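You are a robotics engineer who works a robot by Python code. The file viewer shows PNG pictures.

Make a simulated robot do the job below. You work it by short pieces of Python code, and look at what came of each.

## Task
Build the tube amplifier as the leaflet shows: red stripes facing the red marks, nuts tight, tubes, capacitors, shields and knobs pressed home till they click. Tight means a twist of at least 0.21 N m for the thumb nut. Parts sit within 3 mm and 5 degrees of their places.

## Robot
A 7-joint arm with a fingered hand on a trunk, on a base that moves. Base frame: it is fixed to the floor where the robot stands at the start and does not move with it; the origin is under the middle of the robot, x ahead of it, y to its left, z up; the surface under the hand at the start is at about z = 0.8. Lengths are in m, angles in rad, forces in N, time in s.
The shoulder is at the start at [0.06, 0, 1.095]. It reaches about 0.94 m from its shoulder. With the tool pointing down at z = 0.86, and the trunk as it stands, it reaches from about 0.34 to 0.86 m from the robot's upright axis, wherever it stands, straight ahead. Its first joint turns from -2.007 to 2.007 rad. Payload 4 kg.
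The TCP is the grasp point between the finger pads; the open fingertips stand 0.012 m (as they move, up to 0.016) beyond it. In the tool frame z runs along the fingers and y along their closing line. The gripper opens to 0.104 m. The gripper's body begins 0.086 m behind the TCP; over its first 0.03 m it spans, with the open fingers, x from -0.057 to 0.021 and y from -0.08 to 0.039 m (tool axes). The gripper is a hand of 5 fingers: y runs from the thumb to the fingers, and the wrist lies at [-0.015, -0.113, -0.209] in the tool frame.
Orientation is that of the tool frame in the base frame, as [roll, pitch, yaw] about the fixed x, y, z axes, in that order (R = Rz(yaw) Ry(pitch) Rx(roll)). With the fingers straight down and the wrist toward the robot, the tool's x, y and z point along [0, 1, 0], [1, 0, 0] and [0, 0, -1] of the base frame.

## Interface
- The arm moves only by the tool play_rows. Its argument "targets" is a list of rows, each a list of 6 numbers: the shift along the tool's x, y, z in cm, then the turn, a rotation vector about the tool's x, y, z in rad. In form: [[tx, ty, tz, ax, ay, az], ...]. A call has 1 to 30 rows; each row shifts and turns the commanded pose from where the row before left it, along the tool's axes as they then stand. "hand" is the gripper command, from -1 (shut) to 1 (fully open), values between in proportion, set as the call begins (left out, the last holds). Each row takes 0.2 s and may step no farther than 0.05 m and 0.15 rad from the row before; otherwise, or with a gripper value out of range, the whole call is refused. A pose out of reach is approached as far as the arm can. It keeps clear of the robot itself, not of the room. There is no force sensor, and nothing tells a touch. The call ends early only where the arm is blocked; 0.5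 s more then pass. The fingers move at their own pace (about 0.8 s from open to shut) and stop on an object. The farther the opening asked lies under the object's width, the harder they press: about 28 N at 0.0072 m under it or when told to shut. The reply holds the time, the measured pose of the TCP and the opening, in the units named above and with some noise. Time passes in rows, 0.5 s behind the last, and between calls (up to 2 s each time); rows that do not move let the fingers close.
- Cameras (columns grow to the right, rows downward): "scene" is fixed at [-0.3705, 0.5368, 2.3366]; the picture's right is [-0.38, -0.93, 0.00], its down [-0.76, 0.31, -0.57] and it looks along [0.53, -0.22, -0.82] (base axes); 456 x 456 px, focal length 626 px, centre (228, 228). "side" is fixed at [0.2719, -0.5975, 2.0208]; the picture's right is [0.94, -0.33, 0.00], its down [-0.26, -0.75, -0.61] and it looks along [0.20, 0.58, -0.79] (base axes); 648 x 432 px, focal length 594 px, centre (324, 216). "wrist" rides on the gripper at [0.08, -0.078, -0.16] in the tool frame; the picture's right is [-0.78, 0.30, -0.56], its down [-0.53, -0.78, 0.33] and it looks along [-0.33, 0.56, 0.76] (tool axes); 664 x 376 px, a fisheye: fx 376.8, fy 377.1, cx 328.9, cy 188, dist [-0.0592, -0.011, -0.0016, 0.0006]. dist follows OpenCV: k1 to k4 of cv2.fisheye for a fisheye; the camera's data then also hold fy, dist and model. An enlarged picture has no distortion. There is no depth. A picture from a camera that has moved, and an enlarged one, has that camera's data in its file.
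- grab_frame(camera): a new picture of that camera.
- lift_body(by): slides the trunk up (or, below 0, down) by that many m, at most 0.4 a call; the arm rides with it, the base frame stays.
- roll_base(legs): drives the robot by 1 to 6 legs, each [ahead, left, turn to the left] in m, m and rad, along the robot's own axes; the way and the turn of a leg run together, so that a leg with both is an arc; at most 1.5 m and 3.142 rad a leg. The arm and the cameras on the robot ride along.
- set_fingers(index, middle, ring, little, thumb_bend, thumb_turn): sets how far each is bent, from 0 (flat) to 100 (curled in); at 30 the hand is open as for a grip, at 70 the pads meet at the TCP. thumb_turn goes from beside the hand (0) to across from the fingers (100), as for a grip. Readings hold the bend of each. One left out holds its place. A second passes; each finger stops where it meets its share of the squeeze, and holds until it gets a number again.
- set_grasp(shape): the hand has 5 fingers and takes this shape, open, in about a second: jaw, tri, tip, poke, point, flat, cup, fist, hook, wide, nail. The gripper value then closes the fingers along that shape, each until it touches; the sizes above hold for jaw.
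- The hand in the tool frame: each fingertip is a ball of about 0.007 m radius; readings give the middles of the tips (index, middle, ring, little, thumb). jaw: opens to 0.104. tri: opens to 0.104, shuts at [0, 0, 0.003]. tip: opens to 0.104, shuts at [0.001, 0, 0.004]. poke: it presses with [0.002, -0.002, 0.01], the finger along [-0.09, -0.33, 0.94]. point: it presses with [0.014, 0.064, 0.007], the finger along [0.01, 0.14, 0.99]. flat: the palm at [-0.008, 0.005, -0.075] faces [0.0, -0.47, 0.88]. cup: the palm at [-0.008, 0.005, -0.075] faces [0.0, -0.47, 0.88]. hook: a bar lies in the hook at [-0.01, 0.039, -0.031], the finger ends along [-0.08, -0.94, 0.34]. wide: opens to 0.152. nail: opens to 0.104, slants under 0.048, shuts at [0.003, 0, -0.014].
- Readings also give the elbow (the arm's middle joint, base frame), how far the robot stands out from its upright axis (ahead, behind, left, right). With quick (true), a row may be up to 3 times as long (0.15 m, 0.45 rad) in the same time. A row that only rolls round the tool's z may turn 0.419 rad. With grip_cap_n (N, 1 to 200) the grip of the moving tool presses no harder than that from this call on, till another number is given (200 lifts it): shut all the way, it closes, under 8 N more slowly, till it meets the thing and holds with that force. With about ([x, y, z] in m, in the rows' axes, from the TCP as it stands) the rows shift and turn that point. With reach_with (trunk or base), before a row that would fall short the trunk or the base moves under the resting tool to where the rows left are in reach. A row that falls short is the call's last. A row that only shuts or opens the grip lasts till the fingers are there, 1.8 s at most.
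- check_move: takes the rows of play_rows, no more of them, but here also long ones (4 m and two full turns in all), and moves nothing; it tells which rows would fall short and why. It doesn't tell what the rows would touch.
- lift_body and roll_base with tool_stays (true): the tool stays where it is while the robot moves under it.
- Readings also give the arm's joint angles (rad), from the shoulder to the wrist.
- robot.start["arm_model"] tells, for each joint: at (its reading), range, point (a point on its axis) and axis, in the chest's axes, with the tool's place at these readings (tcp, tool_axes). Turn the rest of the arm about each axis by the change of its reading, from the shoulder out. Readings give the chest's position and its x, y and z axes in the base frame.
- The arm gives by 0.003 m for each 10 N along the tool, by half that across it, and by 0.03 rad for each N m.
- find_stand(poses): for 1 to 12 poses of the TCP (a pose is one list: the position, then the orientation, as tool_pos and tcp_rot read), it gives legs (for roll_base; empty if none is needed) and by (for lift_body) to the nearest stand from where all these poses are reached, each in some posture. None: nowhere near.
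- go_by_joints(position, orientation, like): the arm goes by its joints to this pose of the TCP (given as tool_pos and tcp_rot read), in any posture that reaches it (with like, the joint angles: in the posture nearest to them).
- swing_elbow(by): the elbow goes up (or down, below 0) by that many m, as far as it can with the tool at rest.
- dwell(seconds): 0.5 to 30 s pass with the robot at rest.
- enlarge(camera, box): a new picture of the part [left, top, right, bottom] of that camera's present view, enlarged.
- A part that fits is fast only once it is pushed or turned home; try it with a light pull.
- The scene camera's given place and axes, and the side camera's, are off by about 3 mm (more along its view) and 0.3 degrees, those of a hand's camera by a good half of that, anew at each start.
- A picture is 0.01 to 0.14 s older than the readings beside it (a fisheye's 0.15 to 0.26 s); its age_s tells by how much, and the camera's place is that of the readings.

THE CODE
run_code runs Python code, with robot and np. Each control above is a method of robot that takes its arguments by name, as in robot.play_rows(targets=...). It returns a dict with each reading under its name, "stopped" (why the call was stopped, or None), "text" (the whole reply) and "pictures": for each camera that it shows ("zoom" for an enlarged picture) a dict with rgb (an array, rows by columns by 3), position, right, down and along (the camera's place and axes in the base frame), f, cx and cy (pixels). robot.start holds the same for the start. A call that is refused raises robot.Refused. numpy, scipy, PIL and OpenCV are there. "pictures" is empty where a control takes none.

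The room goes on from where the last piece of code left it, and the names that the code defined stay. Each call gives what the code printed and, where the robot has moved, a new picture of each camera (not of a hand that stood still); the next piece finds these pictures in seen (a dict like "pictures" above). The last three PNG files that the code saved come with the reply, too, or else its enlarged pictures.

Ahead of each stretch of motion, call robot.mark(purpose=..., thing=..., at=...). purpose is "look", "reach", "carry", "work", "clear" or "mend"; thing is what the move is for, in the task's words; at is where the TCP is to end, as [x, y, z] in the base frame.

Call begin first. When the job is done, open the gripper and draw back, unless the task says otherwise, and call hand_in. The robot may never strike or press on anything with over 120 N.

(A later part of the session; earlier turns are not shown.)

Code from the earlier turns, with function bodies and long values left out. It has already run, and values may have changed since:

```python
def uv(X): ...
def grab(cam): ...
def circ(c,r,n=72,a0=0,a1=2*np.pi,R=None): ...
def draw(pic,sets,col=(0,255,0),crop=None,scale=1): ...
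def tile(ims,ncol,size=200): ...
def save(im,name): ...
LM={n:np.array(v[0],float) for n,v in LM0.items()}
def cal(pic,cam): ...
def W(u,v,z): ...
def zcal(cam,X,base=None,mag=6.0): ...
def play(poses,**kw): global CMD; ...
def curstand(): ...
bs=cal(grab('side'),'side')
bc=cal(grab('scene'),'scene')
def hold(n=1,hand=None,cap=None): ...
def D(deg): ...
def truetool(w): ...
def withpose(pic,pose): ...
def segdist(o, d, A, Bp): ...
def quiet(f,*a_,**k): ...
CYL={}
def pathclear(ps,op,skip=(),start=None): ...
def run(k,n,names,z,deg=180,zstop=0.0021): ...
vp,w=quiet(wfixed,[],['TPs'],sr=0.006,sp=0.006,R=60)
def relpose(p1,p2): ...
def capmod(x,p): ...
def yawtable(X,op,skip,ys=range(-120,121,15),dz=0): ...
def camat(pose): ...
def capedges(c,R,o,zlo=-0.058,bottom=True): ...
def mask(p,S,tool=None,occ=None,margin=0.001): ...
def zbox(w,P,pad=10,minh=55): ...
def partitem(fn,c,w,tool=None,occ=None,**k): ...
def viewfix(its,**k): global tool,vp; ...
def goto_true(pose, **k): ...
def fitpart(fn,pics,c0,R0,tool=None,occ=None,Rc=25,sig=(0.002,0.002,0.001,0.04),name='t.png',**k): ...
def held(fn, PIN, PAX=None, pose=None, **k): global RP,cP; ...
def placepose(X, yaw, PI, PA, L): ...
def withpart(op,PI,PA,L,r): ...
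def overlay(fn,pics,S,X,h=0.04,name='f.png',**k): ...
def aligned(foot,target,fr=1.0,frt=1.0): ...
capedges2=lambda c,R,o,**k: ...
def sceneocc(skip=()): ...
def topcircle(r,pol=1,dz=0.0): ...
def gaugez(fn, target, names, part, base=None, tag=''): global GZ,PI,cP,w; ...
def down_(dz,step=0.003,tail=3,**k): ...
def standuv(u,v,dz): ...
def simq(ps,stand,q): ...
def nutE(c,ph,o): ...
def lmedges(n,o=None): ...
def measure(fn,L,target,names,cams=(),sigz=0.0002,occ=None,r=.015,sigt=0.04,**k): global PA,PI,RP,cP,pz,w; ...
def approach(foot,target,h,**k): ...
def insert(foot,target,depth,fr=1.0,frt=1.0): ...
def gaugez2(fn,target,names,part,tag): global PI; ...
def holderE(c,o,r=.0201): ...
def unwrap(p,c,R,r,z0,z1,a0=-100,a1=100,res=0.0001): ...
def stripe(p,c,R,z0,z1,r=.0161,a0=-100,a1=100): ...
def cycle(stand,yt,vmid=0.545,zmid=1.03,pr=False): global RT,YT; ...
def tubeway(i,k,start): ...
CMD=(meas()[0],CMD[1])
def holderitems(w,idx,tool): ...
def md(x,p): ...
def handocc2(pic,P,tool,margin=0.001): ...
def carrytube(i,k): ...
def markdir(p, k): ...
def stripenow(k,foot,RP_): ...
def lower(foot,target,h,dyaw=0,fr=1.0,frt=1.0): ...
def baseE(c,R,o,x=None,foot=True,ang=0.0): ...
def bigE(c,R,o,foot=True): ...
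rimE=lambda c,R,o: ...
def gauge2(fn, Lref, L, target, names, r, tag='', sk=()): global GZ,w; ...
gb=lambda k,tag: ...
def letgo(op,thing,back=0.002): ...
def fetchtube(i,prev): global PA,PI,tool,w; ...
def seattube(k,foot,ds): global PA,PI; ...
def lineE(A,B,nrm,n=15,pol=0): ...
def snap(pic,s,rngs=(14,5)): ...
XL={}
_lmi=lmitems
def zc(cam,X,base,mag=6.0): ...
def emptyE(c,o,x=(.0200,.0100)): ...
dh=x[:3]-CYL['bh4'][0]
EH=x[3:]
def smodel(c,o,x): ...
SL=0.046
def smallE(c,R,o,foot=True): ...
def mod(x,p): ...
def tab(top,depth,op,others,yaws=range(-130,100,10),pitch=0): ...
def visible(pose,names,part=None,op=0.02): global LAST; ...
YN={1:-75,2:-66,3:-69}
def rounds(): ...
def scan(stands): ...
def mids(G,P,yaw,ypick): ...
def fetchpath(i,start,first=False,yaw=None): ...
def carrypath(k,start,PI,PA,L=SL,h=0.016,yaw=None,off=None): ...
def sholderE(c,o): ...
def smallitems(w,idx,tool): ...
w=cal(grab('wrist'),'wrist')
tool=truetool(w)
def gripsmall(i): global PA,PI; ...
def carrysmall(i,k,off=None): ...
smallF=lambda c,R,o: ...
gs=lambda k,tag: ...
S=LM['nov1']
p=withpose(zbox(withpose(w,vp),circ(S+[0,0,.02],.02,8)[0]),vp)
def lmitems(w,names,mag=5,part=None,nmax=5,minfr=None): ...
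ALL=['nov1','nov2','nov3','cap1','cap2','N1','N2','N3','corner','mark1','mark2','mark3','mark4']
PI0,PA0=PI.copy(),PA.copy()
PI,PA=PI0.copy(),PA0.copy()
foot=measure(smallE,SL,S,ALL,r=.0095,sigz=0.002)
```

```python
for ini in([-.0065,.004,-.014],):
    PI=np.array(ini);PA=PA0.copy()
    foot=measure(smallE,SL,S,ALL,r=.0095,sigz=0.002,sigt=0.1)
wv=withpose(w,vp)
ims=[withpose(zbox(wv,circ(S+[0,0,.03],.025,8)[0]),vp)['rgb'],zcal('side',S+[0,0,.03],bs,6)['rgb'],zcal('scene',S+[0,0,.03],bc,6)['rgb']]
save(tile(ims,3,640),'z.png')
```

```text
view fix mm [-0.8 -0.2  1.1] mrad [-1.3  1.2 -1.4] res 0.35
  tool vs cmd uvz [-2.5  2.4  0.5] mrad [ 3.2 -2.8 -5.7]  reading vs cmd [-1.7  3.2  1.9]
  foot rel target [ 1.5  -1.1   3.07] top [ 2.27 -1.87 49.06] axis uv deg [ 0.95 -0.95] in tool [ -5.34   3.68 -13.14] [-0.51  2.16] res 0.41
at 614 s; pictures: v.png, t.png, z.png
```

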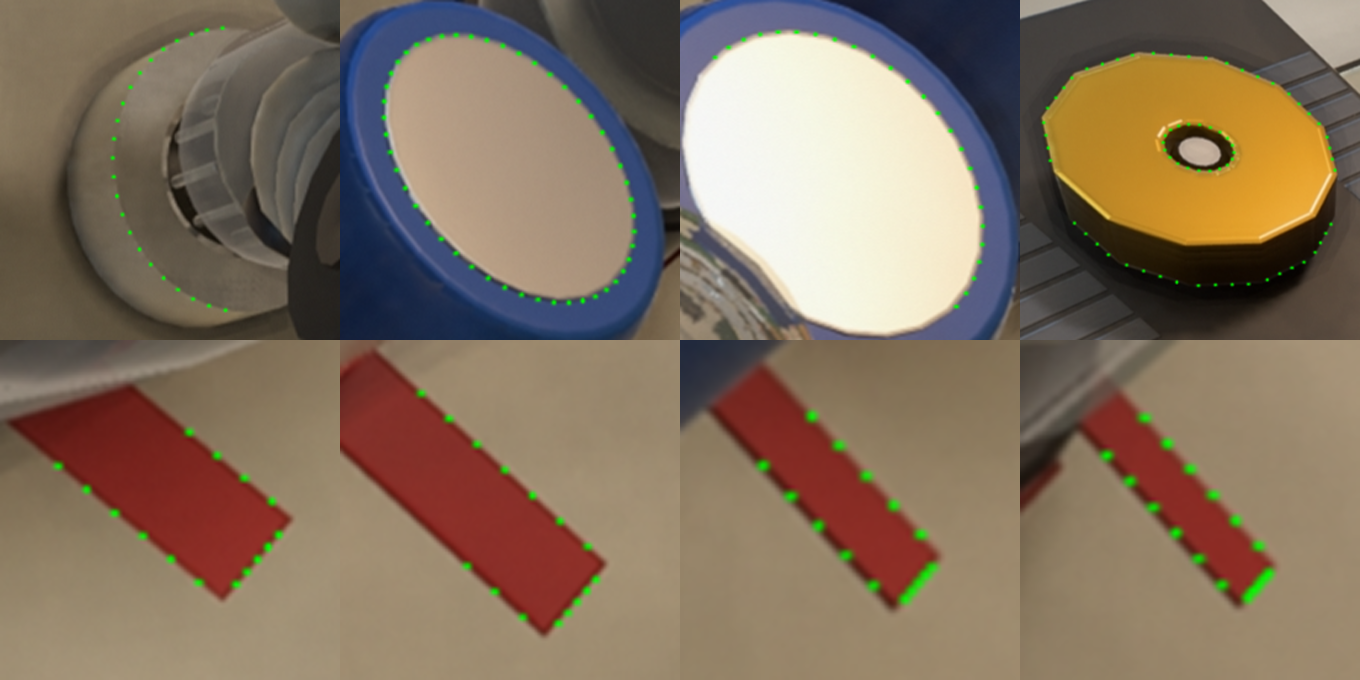

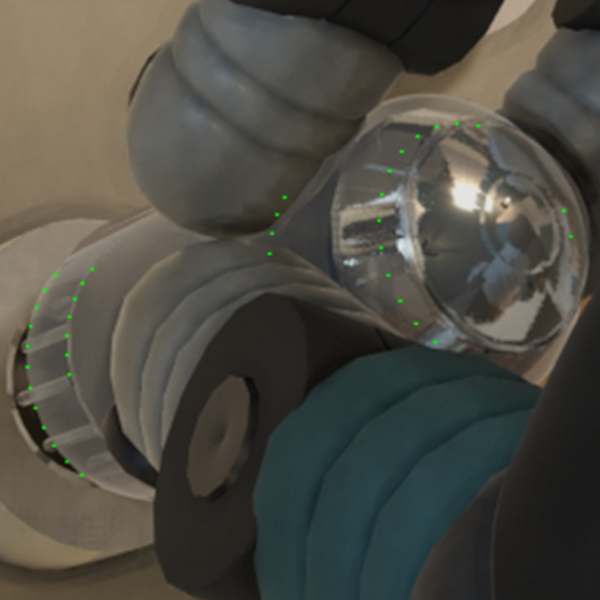

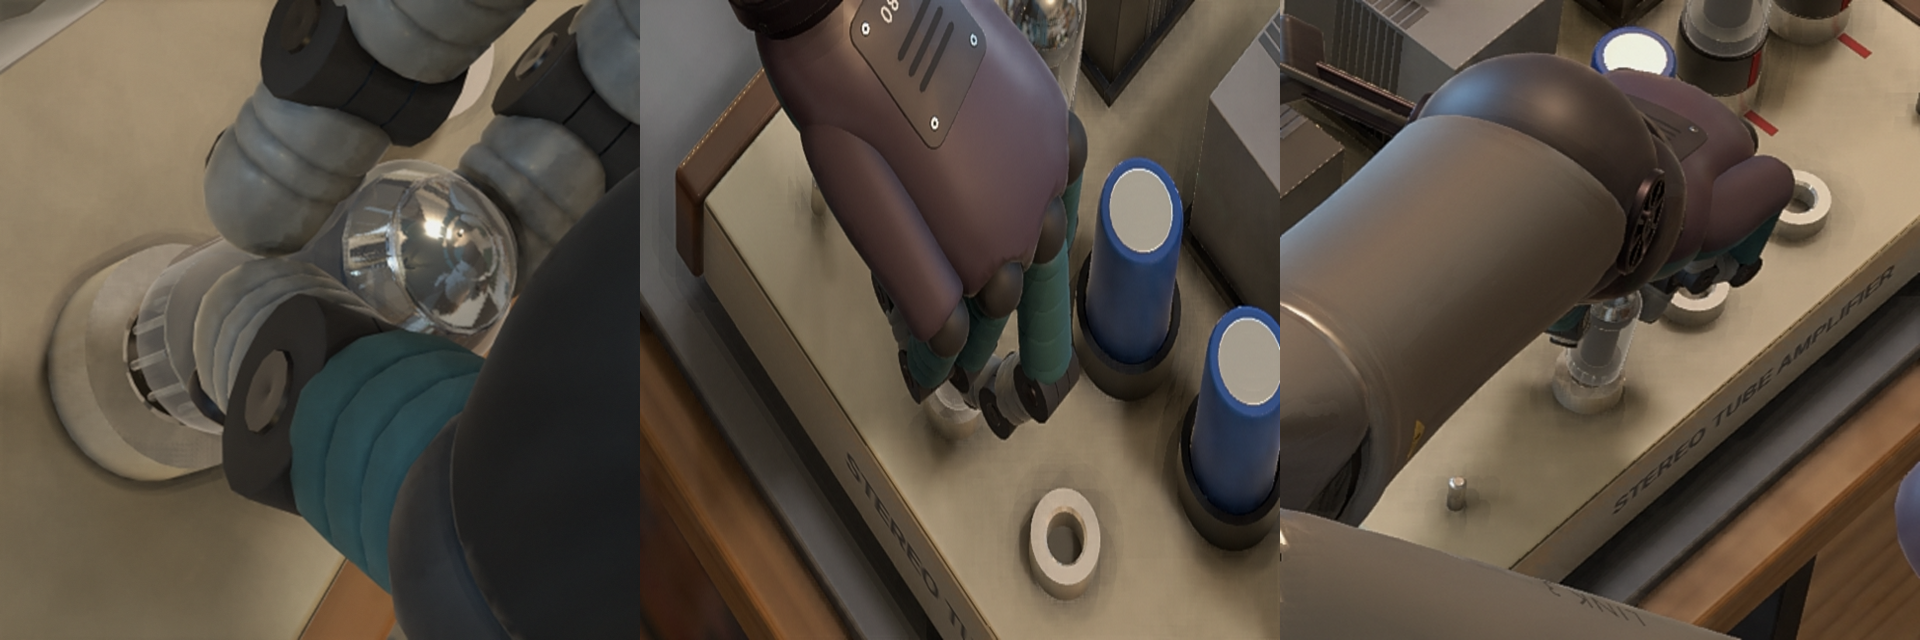

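```python
robot.mark(purpose='mend',thing='small tube',at=[float(x) for x in CMD[0]-[0,0,.0033]])
down_(0.0033,step=0.002,tail=2)
r=quiet(play,[CMD]*3,hand=2*0.031/0.104-1);print(LAST['fingertips'])
w=cal(grab('wrist'),'wrist');tl_=truetool(w);PI=tl_[1].T@(S+[0,0,SL]-tl_[0]);PA=tl_[1].T
foot=measure(smallE,SL,S,ALL,r=.0095,sigz=0.001,sigt=0.06)
```

```text
[[0.0094, 0.0218, 0.0045], [-0.0092, 0.023, 0.0038], [-0.0248, -0.0073, -0.056], [-0.0375, -0.0084, -0.0621], [0.0002, -0.0232, 0.0019]]
  view fix mm [-0.9  1.1 -0.5] mrad [ 0.2 -0.2 -1.7] res 0.35
  tool vs cmd uvz [-2.2  1.6  0.6] mrad [ 1.8 -1.6 -5.4]  reading vs cmd [-0.5  2.7  0.2]
  foot rel target [ 0.35 -0.18  1.11] top [ 0.47  0.02 47.11] axis uv deg [0.15 0.24] in tool [ -2.21   2.43 -14.39] [0.75 1.71] res 0.38
at 617 s; pictures: scene, wrist, side, v.png, t.png
```

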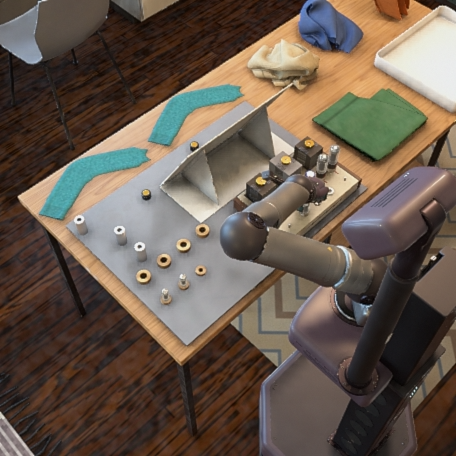

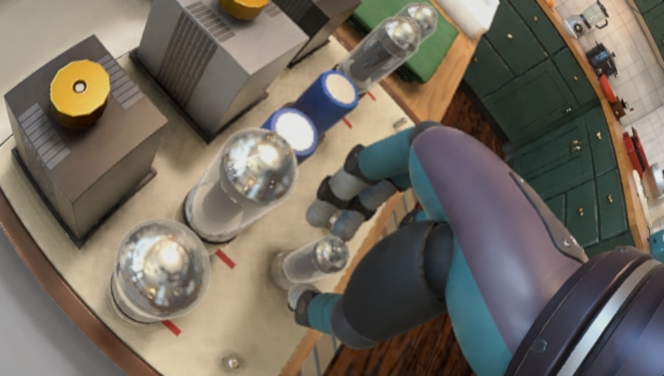

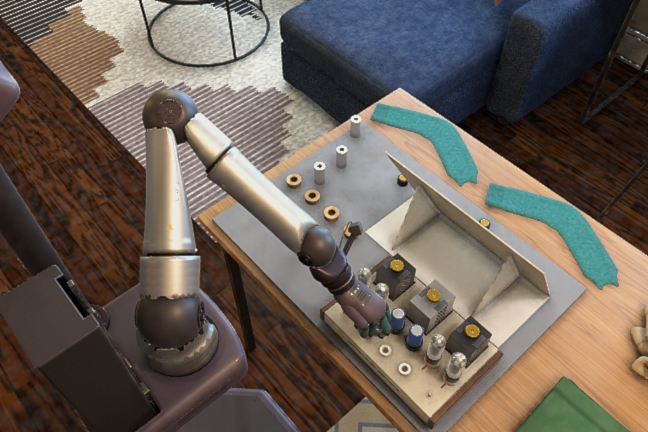

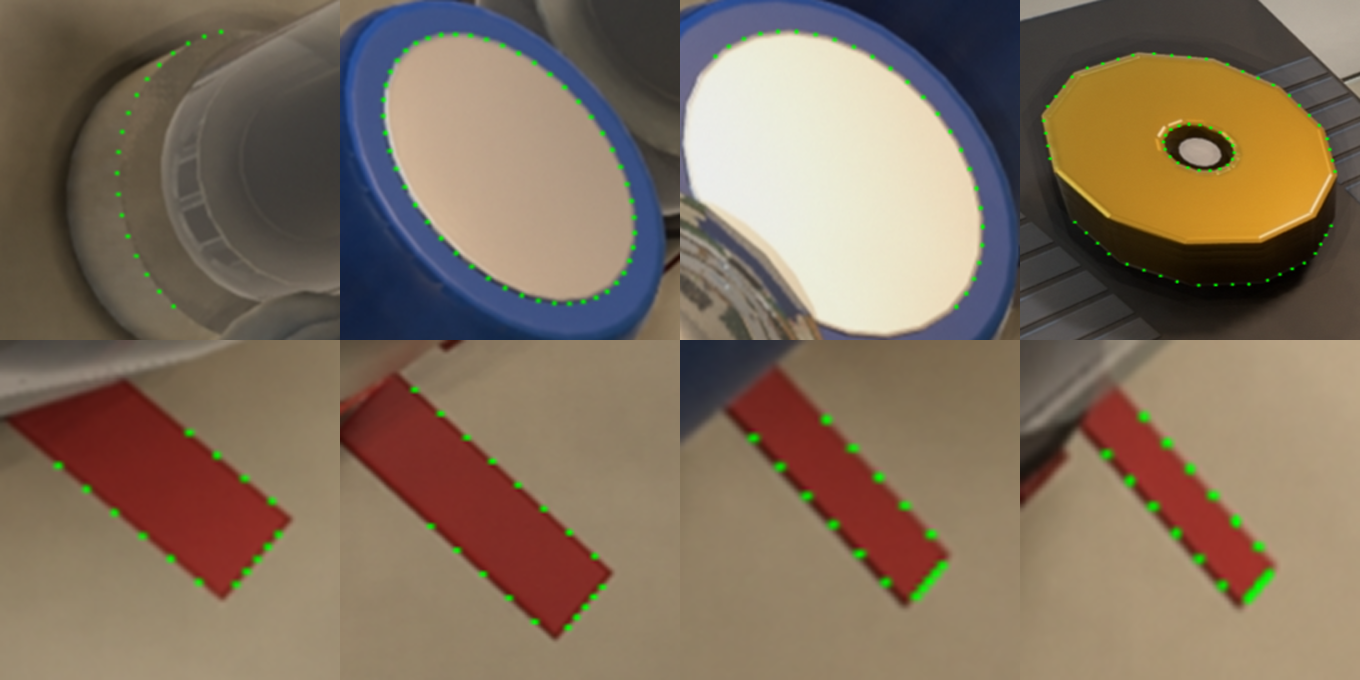

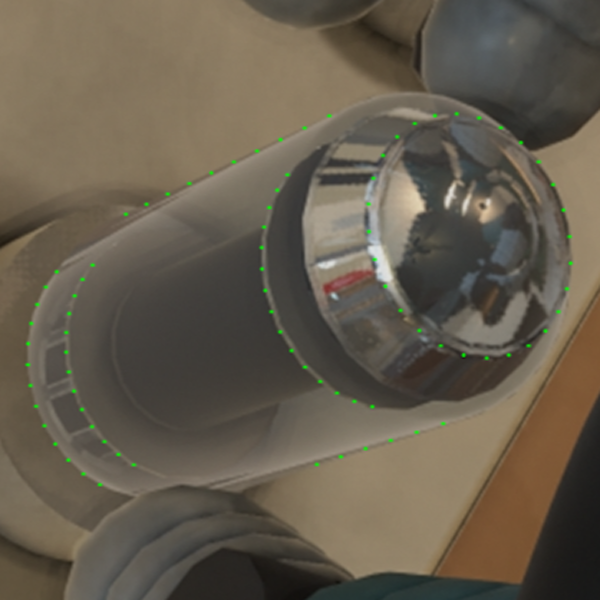

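```python
R=D(YN[1]);G=cP-R@np.array([.0003,.0012,-.012]);T=goto_true((G,R));print((T[0]-CMD[0])*1000)
quiet(play,[T]*2)
r=hold(3,hand=-0.87);print(r['fingertips'])
PI,PA=held(smallE,np.array([.0003,.0012,-.012]),sig=(0.002,0.002,0.0001,0.04))
down_(-0.012,step=0.004)
foot=measure(smallE,SL,S,ALL,r=.0095,sigz=0.0001);print(LAST['fingertips'])
```

```text
[-1.6189 -2.2676  2.4302]
clock: 618.8 | stopped: None | gripper_width: 0.0135 | bend: [67.0, 66.0, 100.0, 100.0, 63.0, 100.0] | joint angles: [-0.829, 0.934, -1.342, 2.292, 1.136, 0.38, 0.07]
  uvz [0.2858 0.4763 0.9035] err mm [1.2 1.5 0.8] mrad [ 2.7 -7.1 -1.5] rows 3
[[0.0091, 0.0113, 0.003], [-0.0079, 0.0129, 0.0046], [-0.0234, -0.0075, -0.0632], [-0.0358, -0.0081, -0.0692], [0.0007, -0.0142, 0.0021]]
  in tool [ -1.18   1.79 -12.02] axis in tool deg [-0.3   1.78] res 0.5
  view fix mm [-1.   1.5 -1. ] mrad [ 1.  -0.3 -3. ] res 0.35
  tool vs cmd uvz [-2.5  2.2  0.9] mrad [ 2.3 -5.6 -3.8]  reading vs cmd [-1.9  2.1  1.2]
  foot rel target [-0.49 -0.82 13.52] top [ 0.25 -0.78 59.52] axis uv deg [0.92 0.05] in tool [ -0.98   0.88 -12.04] [0.02 1.01] res 0.38
[[0.008, 0.0108, 0.0041], [-0.0079, 0.0129, 0.0046], [-0.0251, -0.0041, -0.0657], [-0.0376, -0.0044, -0.0715], [-0.0002, -0.0147, 0.0023]]
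at 620 s; pictures: scene, wrist, side, v.png, t.png
```

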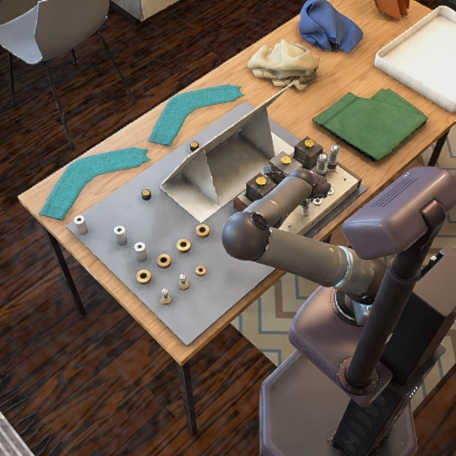

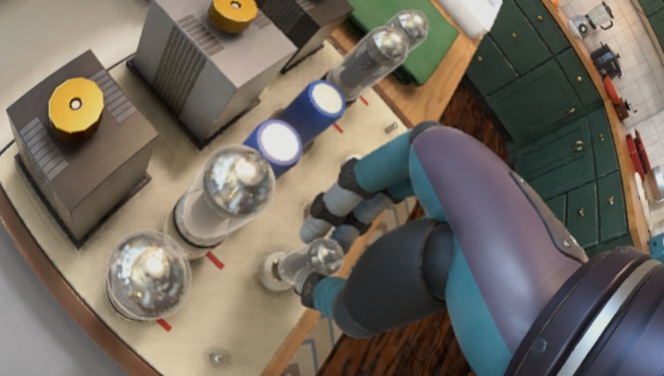

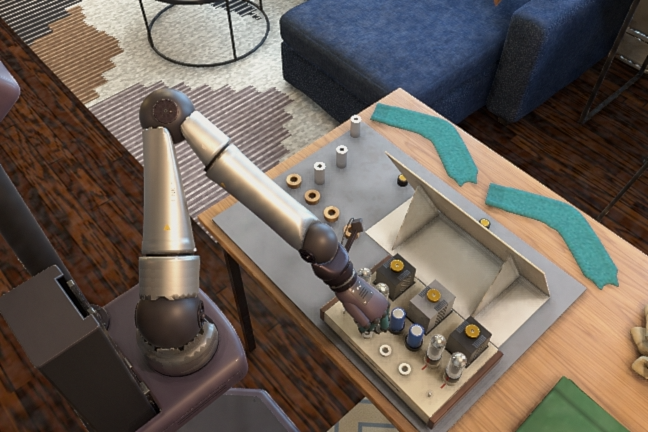

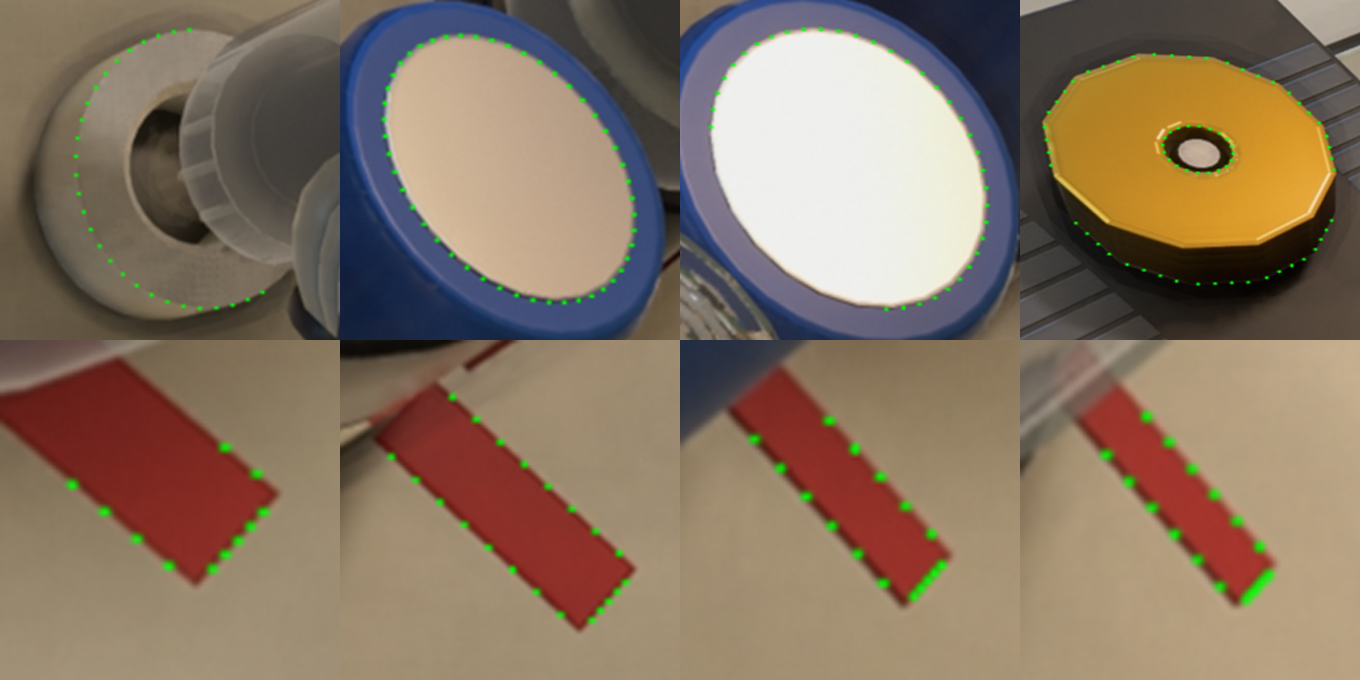

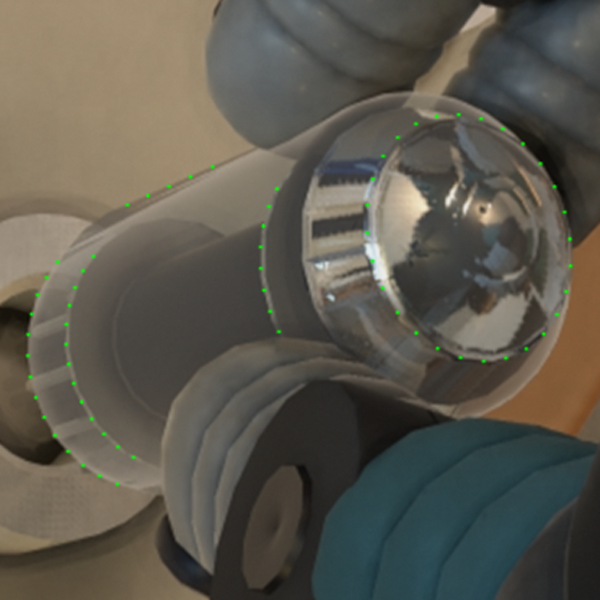

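```python
PI0,PA0=PI.copy(),PA.copy();g0=(tool[0]-CMD[0])[2]*1000
def sgauge(S,tag,fn=smallE,L=SL,r=.0095):
    global PI,PA,foot
    foot=quiet(measure,fn,L,S,ALL,r=r,sigz=0.002,sigt=0.02)
    o=vp[0];d=(foot-o)/np.linalg.norm(foot-o);dh_=d[:2]/np.linalg.norm(d[:2]);X=o+d*((S-o)[:2]@dh_)/np.linalg.norm(d[:2])
    G_=dict(give=(tool[0]-CMD[0])[2]*1000,onaxis=(X-S)[2]*1000,side=np.cross(np.r_[dh_,0],X-S)[2]*1000,cmd=(CMD[0]-S)[2]*1000)
    print(tag,' '.join('%s %.2f'%kv for kv in G_.items()),'foot',((uv(foot)-uv(S))*1000).round(2),'tilt',np.degrees(uv(RP[:,2])[:2]).round(1),'in tool',(PI*1000).round(1),'lat',(uv(tool[0]-CMD[0])[:2]*1000).round(1),'tips',(np.array(LAST['fingertips'])[[0,1,4],:2]*1000).round(0).tolist());return G_
robot.mark(purpose='work',thing='small tube',at=[float(x) for x in CMD[0]-[0,0,.0135]])
lower(foot,S,-0.0035);g1=sgauge(S,'press1')
```

```text
press1 give 3.23 onaxis 0.24 side -0.09 cmd 29.51 foot [ 0.03 -0.12  0.09] tilt [0.2 0.3] in tool [ -0.7   0.8 -13.3] lat [-2.1  2. ] tips [[8.0, 10.0], [-11.0, 14.0], [-2.0, -14.0]]
at 623 s; pictures: scene, wrist, side, v.png, t.png
```

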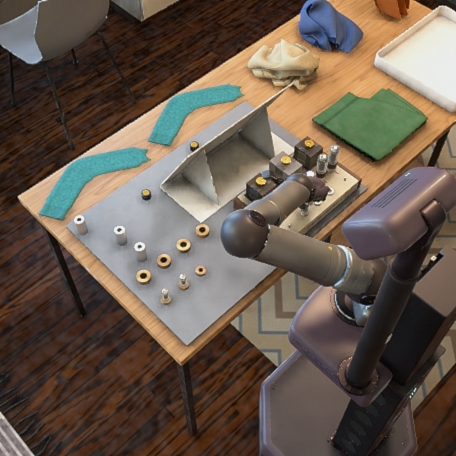

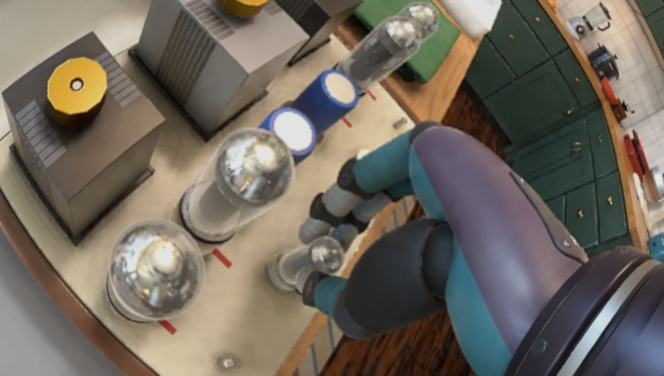

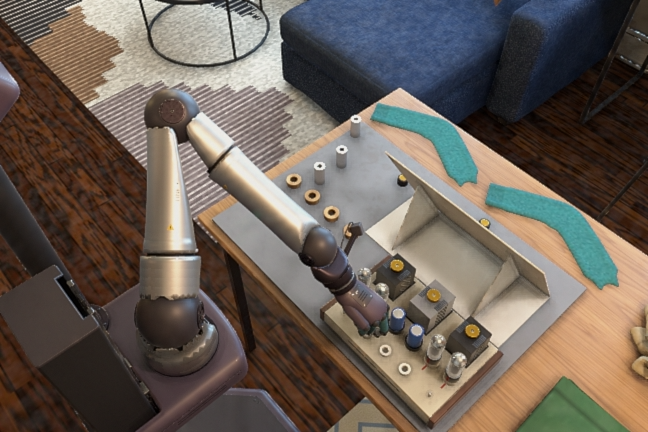

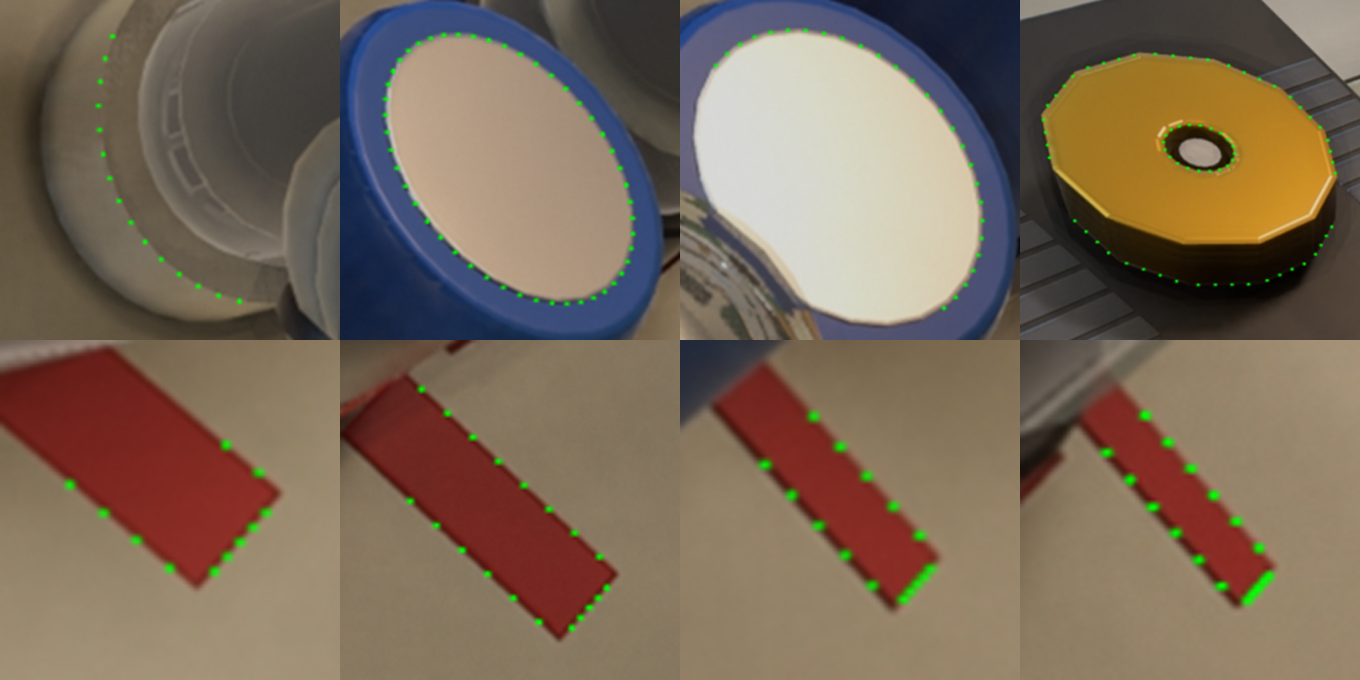

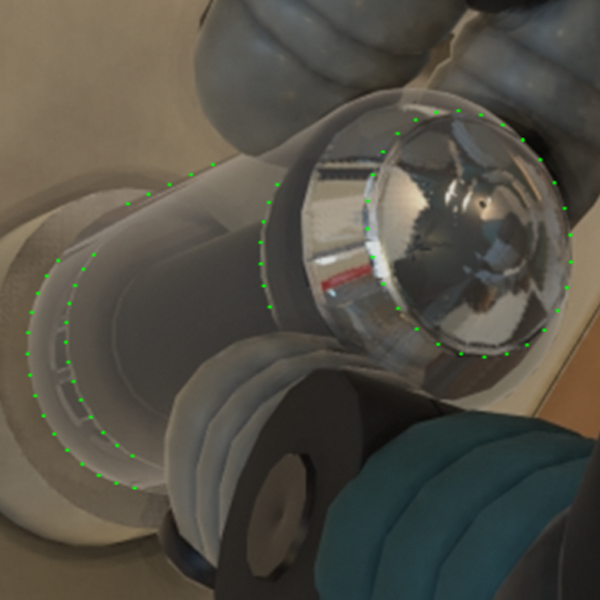

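```python
down_(-0.0047,step=0.003);g2=sgauge(S,'pull')
```

```text
pull give -0.75 onaxis -0.17 side -0.02 cmd 34.21 foot [ 1.11 -0.67 -2.33] tilt [ 1.1 -0.5] in tool [ -2.4   2.8 -10.2] lat [-2.8  1.9] tips [[9.0, 11.0], [-9.0, 13.0], [0.0, -15.0]]
at 624 s; pictures: scene, wrist, side, v.png, t.png
```

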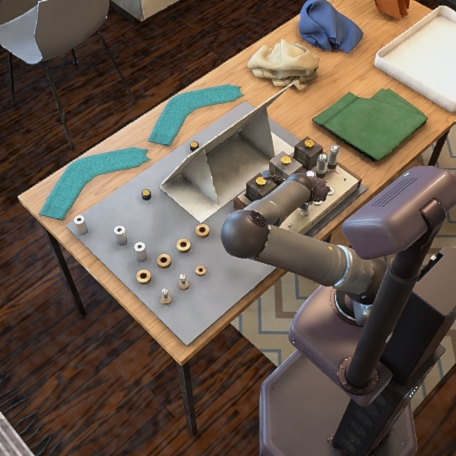

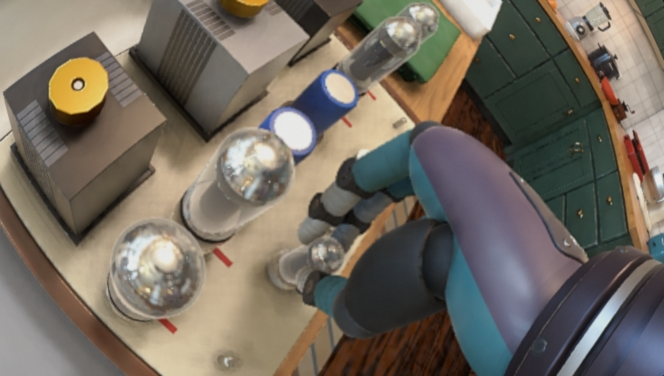

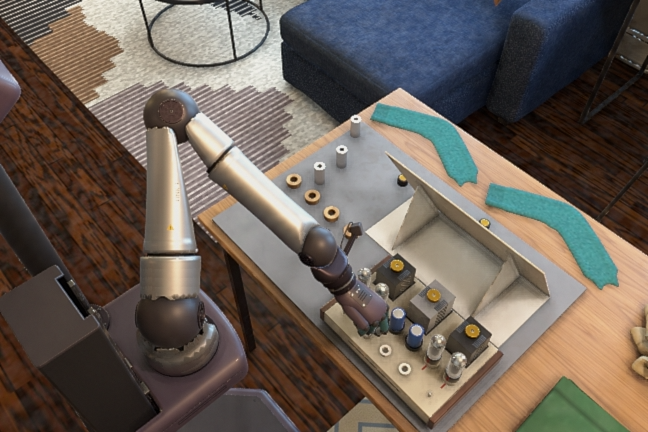

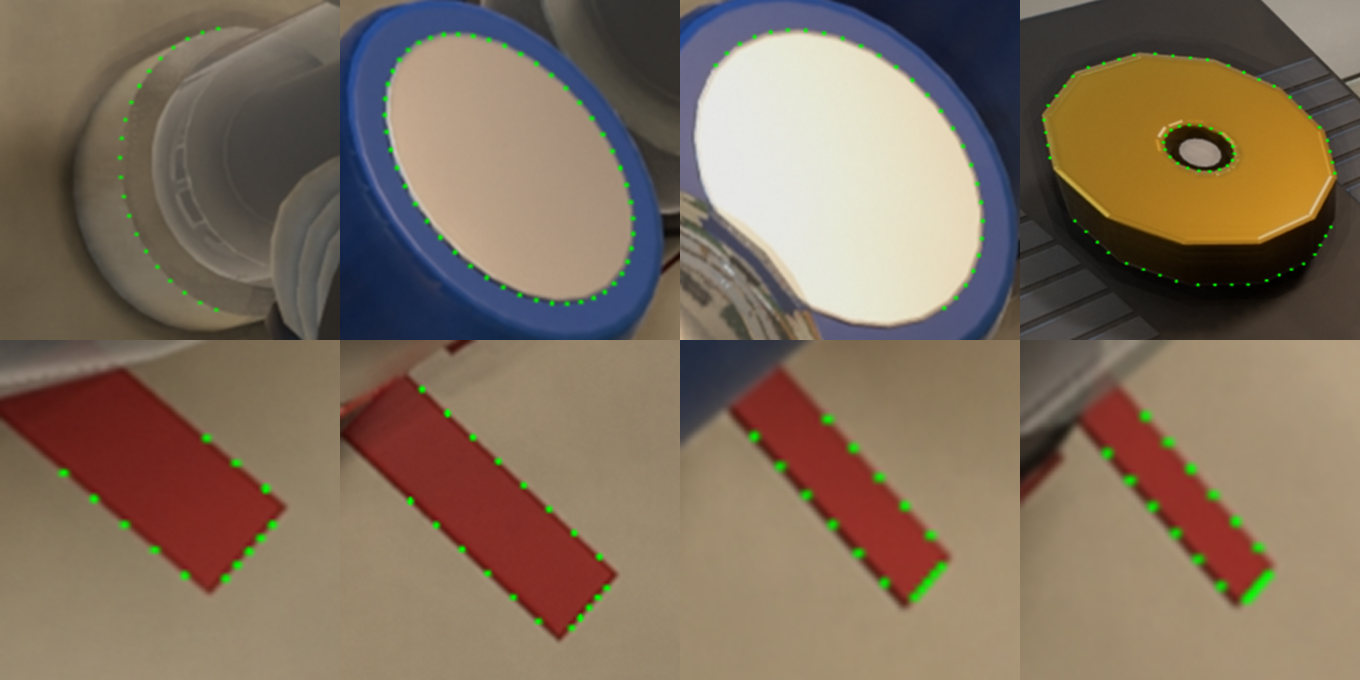

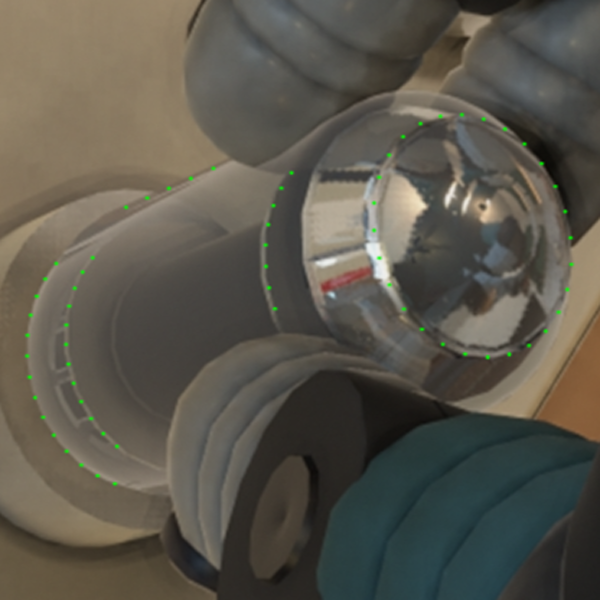

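```python
GS=np.array([.0003,.0012,0]);PIS=GS+[0,0,-.0115]
def fetchsmall(i,kprev):
    global w,tool
    CYL['n%d'%kprev]=(LM['nov%d'%kprev]+[0,0,SL],.0105,.008);ALL.remove('nov%d'%kprev)
    G,ps=fetchpath(i,CMD,False,YN[kprev]);pc=pathclear(ps,.031,('n%d'%kprev,));q,m=simq(ps,curstand(),np.array(LAST['joint angles']));print(pc,{a_:round(float(x),2) for a_,x in m.items()},q.round(2))
    assert pc[0][0]>4 and m['err']<1 and m['mg']>0.12
    robot.mark(purpose='reach',thing='small tube',at=[float(x) for x in G]);r=play(ps+[ps[-1]]*3)
    w=cal(grab('wrist'),'wrist');tool=truetool(w)
    viewfix(smallitems(w,[j for j in(1,2,3) if abs(j-i)<2],tool)+lmitems(w,['bh1','bh2']));print((uv(tool[0])-uv(G))*1000)
letgo(0.031,'small tube',back=0.0012)
g3=sgauge(S,'free')
fetchsmall(2,1);gripsmall(2)
```

```text
free give 1.09 onaxis 0.27 side -0.09 cmd 33.01 foot [ 0.17 -0.21 -0.16] tilt [0.2 0.2] in tool [ -1.6   1.2 -11.7] lat [-2.6  2.6] tips [[10.0, 21.0], [-8.0, 23.0], [0.0, -24.0]]
[(4.7, 'small2', 'index', 19), (16.8, 'cap1', 'index', 0), (20.7, 'o1', 'index', 7), (30.1, 'o2', 'index', 5)] {'err': 0.1, 'clr': 0.25, 'j6': 0.37, 'dq': 0.11, 'mg': 0.24} [-1.61  1.12 -1.23  1.97  1.16  0.46  0.12]
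clock: 630.7 | stopped: None | gripper_width: 0.0315 | bend: [58.0, 58.0, 95.0, 96.0, 59.0, 100.0] | joint angles: [-1.58, 1.068, -1.211, 2.005, 1.21, 0.424, 0.037]
  uvz [-0.1161  0.5624  0.8781] err mm [2.3 2.8 2.9] mrad [ 2.2 -1.3 -6.2] rows 23
  view fix mm [-0.1  0.9  0.2] mrad [-4.7 -1.4 -8.5] res 0.34
  tool vs cmd uvz [-2.3  4.2  2. ] mrad [ -0.5  -3.2 -11.5]  reading vs cmd [-1.7  3.2  2.9]
[-1.775  -0.7748 22.9621]
clock: 633.3 | stopped: None | gripper_width: 0.0121 | bend: [65.0, 65.0, 99.0, 100.0, 65.0, 100.0] | joint angles: [-1.539, 1.086, -1.14, 2.005, 1.295, 0.367, -0.038]
  uvz [-0.1147  0.5636  0.8538] err mm [2.5 3.2 1.6] mrad [-1.1 -5.9 -6.8] rows 3
[[0.0071, 0.0138, 0.0047], [-0.0101, 0.013, 0.0047], [-0.0254, -0.0065, -0.0625], [-0.0361, -0.0074, -0.0682], [0.0006, -0.0126, 0.0018]]
  in tool [  0.94   2.89 -11.49] axis in tool deg [-0.86  2.96] res 0.2
at 633 s; pictures: scene, wrist, side, v.png, t.png
```

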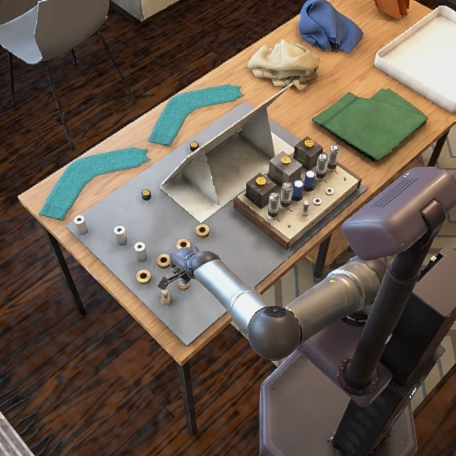

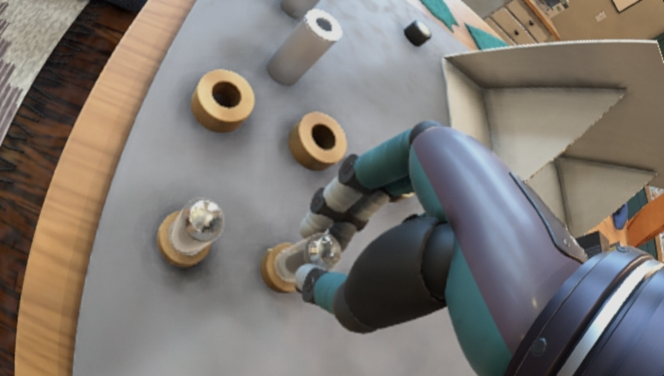

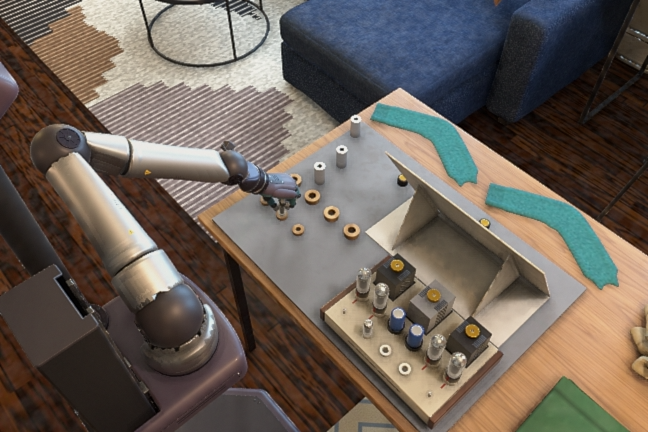

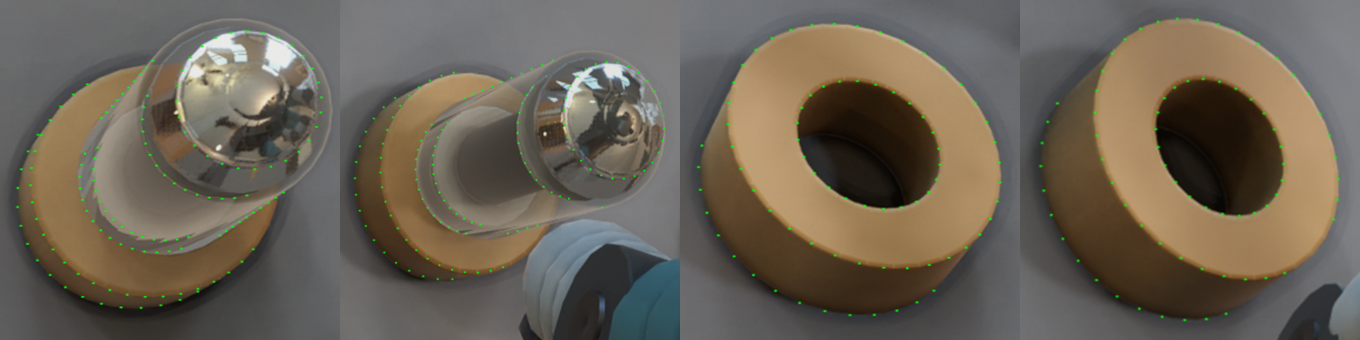

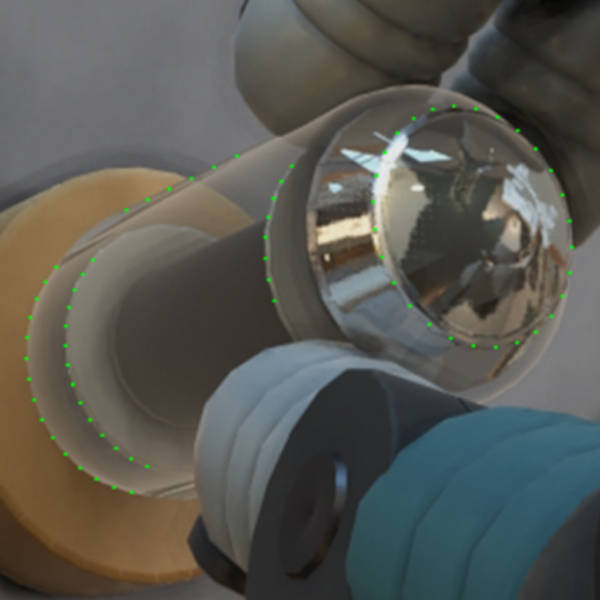

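```python
print(LAST['elbow'])
r=carrysmall(2,2,off=W(-.002,.0025,.001));S=LM['nov2']
foot=measure(smallE,SL,S,ALL,r=.0095,sigz=0.0001)
```

```text
[0.079, 0.2368, 1.2507]
[(12.3, 'chassis', 'part', 21), (15.0, 'n1', 'part', 16), (17.0, 'o1', 'part', 13), (28.7, 'o2', 'index', 14)] {'err': 0.05, 'clr': 0.27, 'j6': 0.09, 'dq': 0.12, 'mg': 0.25} [-0.62  0.64 -1.18  2.31  1.14  0.09 -0.29]
clock: 639.2 | stopped: None | gripper_width: 0.0121 | bend: [67.0, 66.0, 100.0, 100.0, 65.0, 100.0] | joint angles: [-0.489, 0.595, -1.08, 2.285, 1.114, 0.052, -0.318]
  uvz [0.3371 0.4753 0.9186] err mm [1.5 4.3 1.1] mrad [-0.   2.9 -2.8] rows 25
  view fix mm [-0.7  0.1  0. ] mrad [ 0.4 -3.3 -2.4] res 0.32
  tool vs cmd uvz [-1.9  2.3  0.9] mrad [-1.7 -3.  -4.6]  reading vs cmd [-3.4  3.   1.1]
  foot rel target [ 0.9  -1.6  15.88] top [-0.21 -1.45 61.87] axis uv deg [-1.38  0.18] in tool [ -0.06   2.18 -11.52] [-0.08  1.96] res 0.58
at 639 s; pictures: scene, wrist, side, v.png, t.png
```

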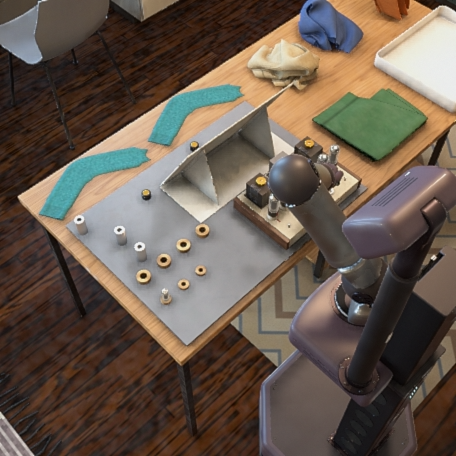

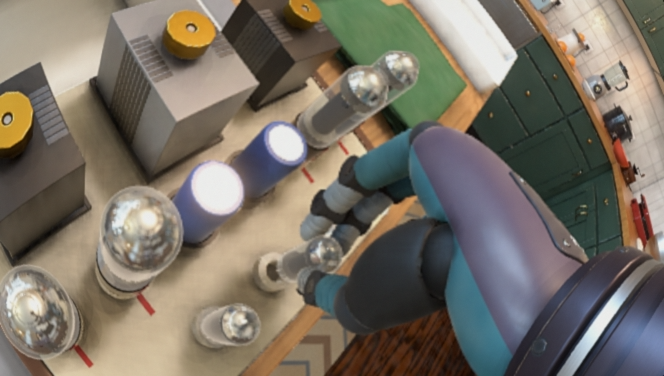

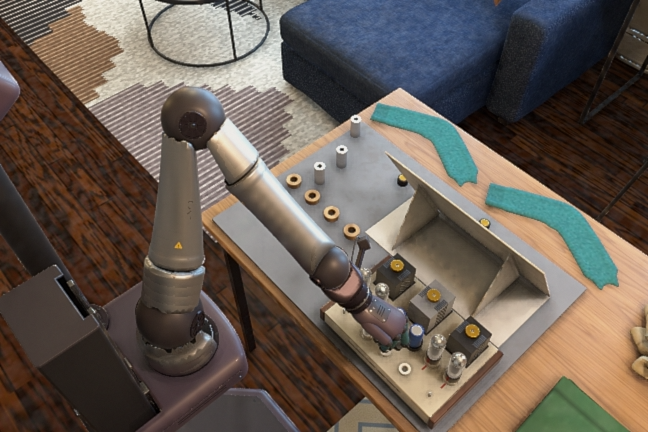

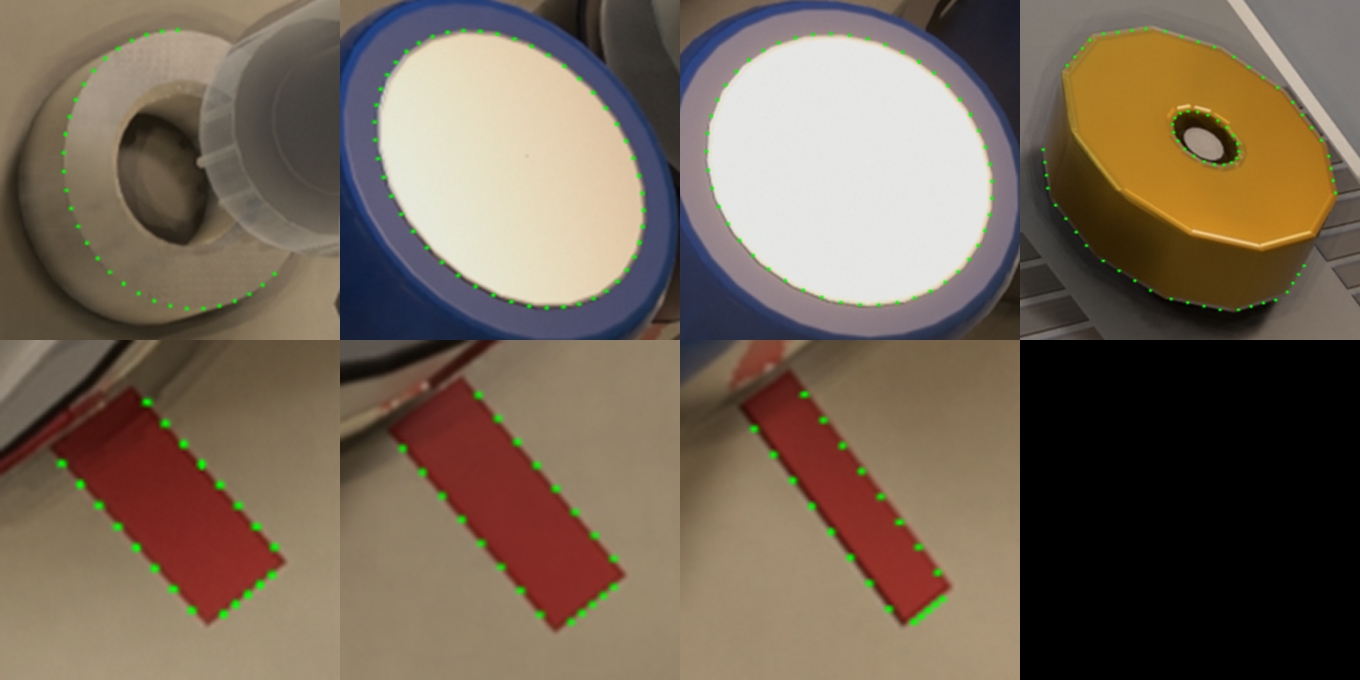

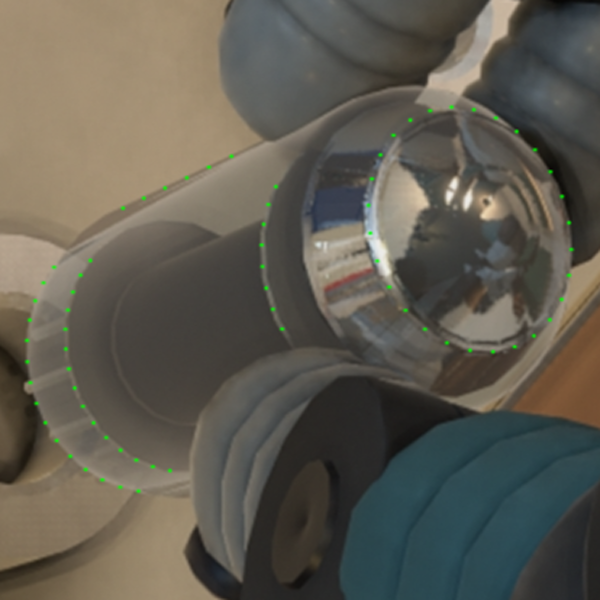

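```python
def seatsmall(S,foot):
    global g0,g1
    lower(foot,S,0.0045)
    foot=measure(smallE,SL,S,ALL,r=.0095,sigz=0.0001,sigt=0.02);g0=(tool[0]-CMD[0])[2]*1000
    assert np.linalg.norm((foot-S)[:2])<0.0014 and abs(foot[2]-S[2]-0.0045)<0.0015
    robot.mark(purpose='work',thing='small tube',at=[float(x) for x in CMD[0]-[0,0,foot[2]-S[2]]])
    lower(foot,S,-0.0037,fr=0.8,frt=0.5);g1=sgauge(S,'press');print('force',(g1['give']-g0)/.3)
seatsmall(S,foot)
```

```text
view fix mm [-0.7  0.5 -0.8] mrad [-1.6 -2.  -1.7] res 0.29
  tool vs cmd uvz [-2.2  1.9 -0.5] mrad [-5.4  2.3 -5.3]  reading vs cmd [-1.4  2.1  0. ]
  foot rel target [-0.23 -0.51  3.1 ] top [-0.25 -0.42 49.1 ] axis uv deg [-0.02  0.12] in tool [ -0.21   2.13 -11.52] [-0.32  1.92] res 0.46
press give 1.83 onaxis -0.26 side 0.11 cmd 31.26 foot [ 1.03 -0.26 -1.98] tilt [ 0.9 -0.4] in tool [ -1.1   2.9 -10.8] lat [-1.5  1.9] tips [[8.0, 12.0], [-10.0, 14.0], [-1.0, -13.0]]
force 7.905849347779048
at 642 s; pictures: scene, wrist, side, v.png, t.png
```

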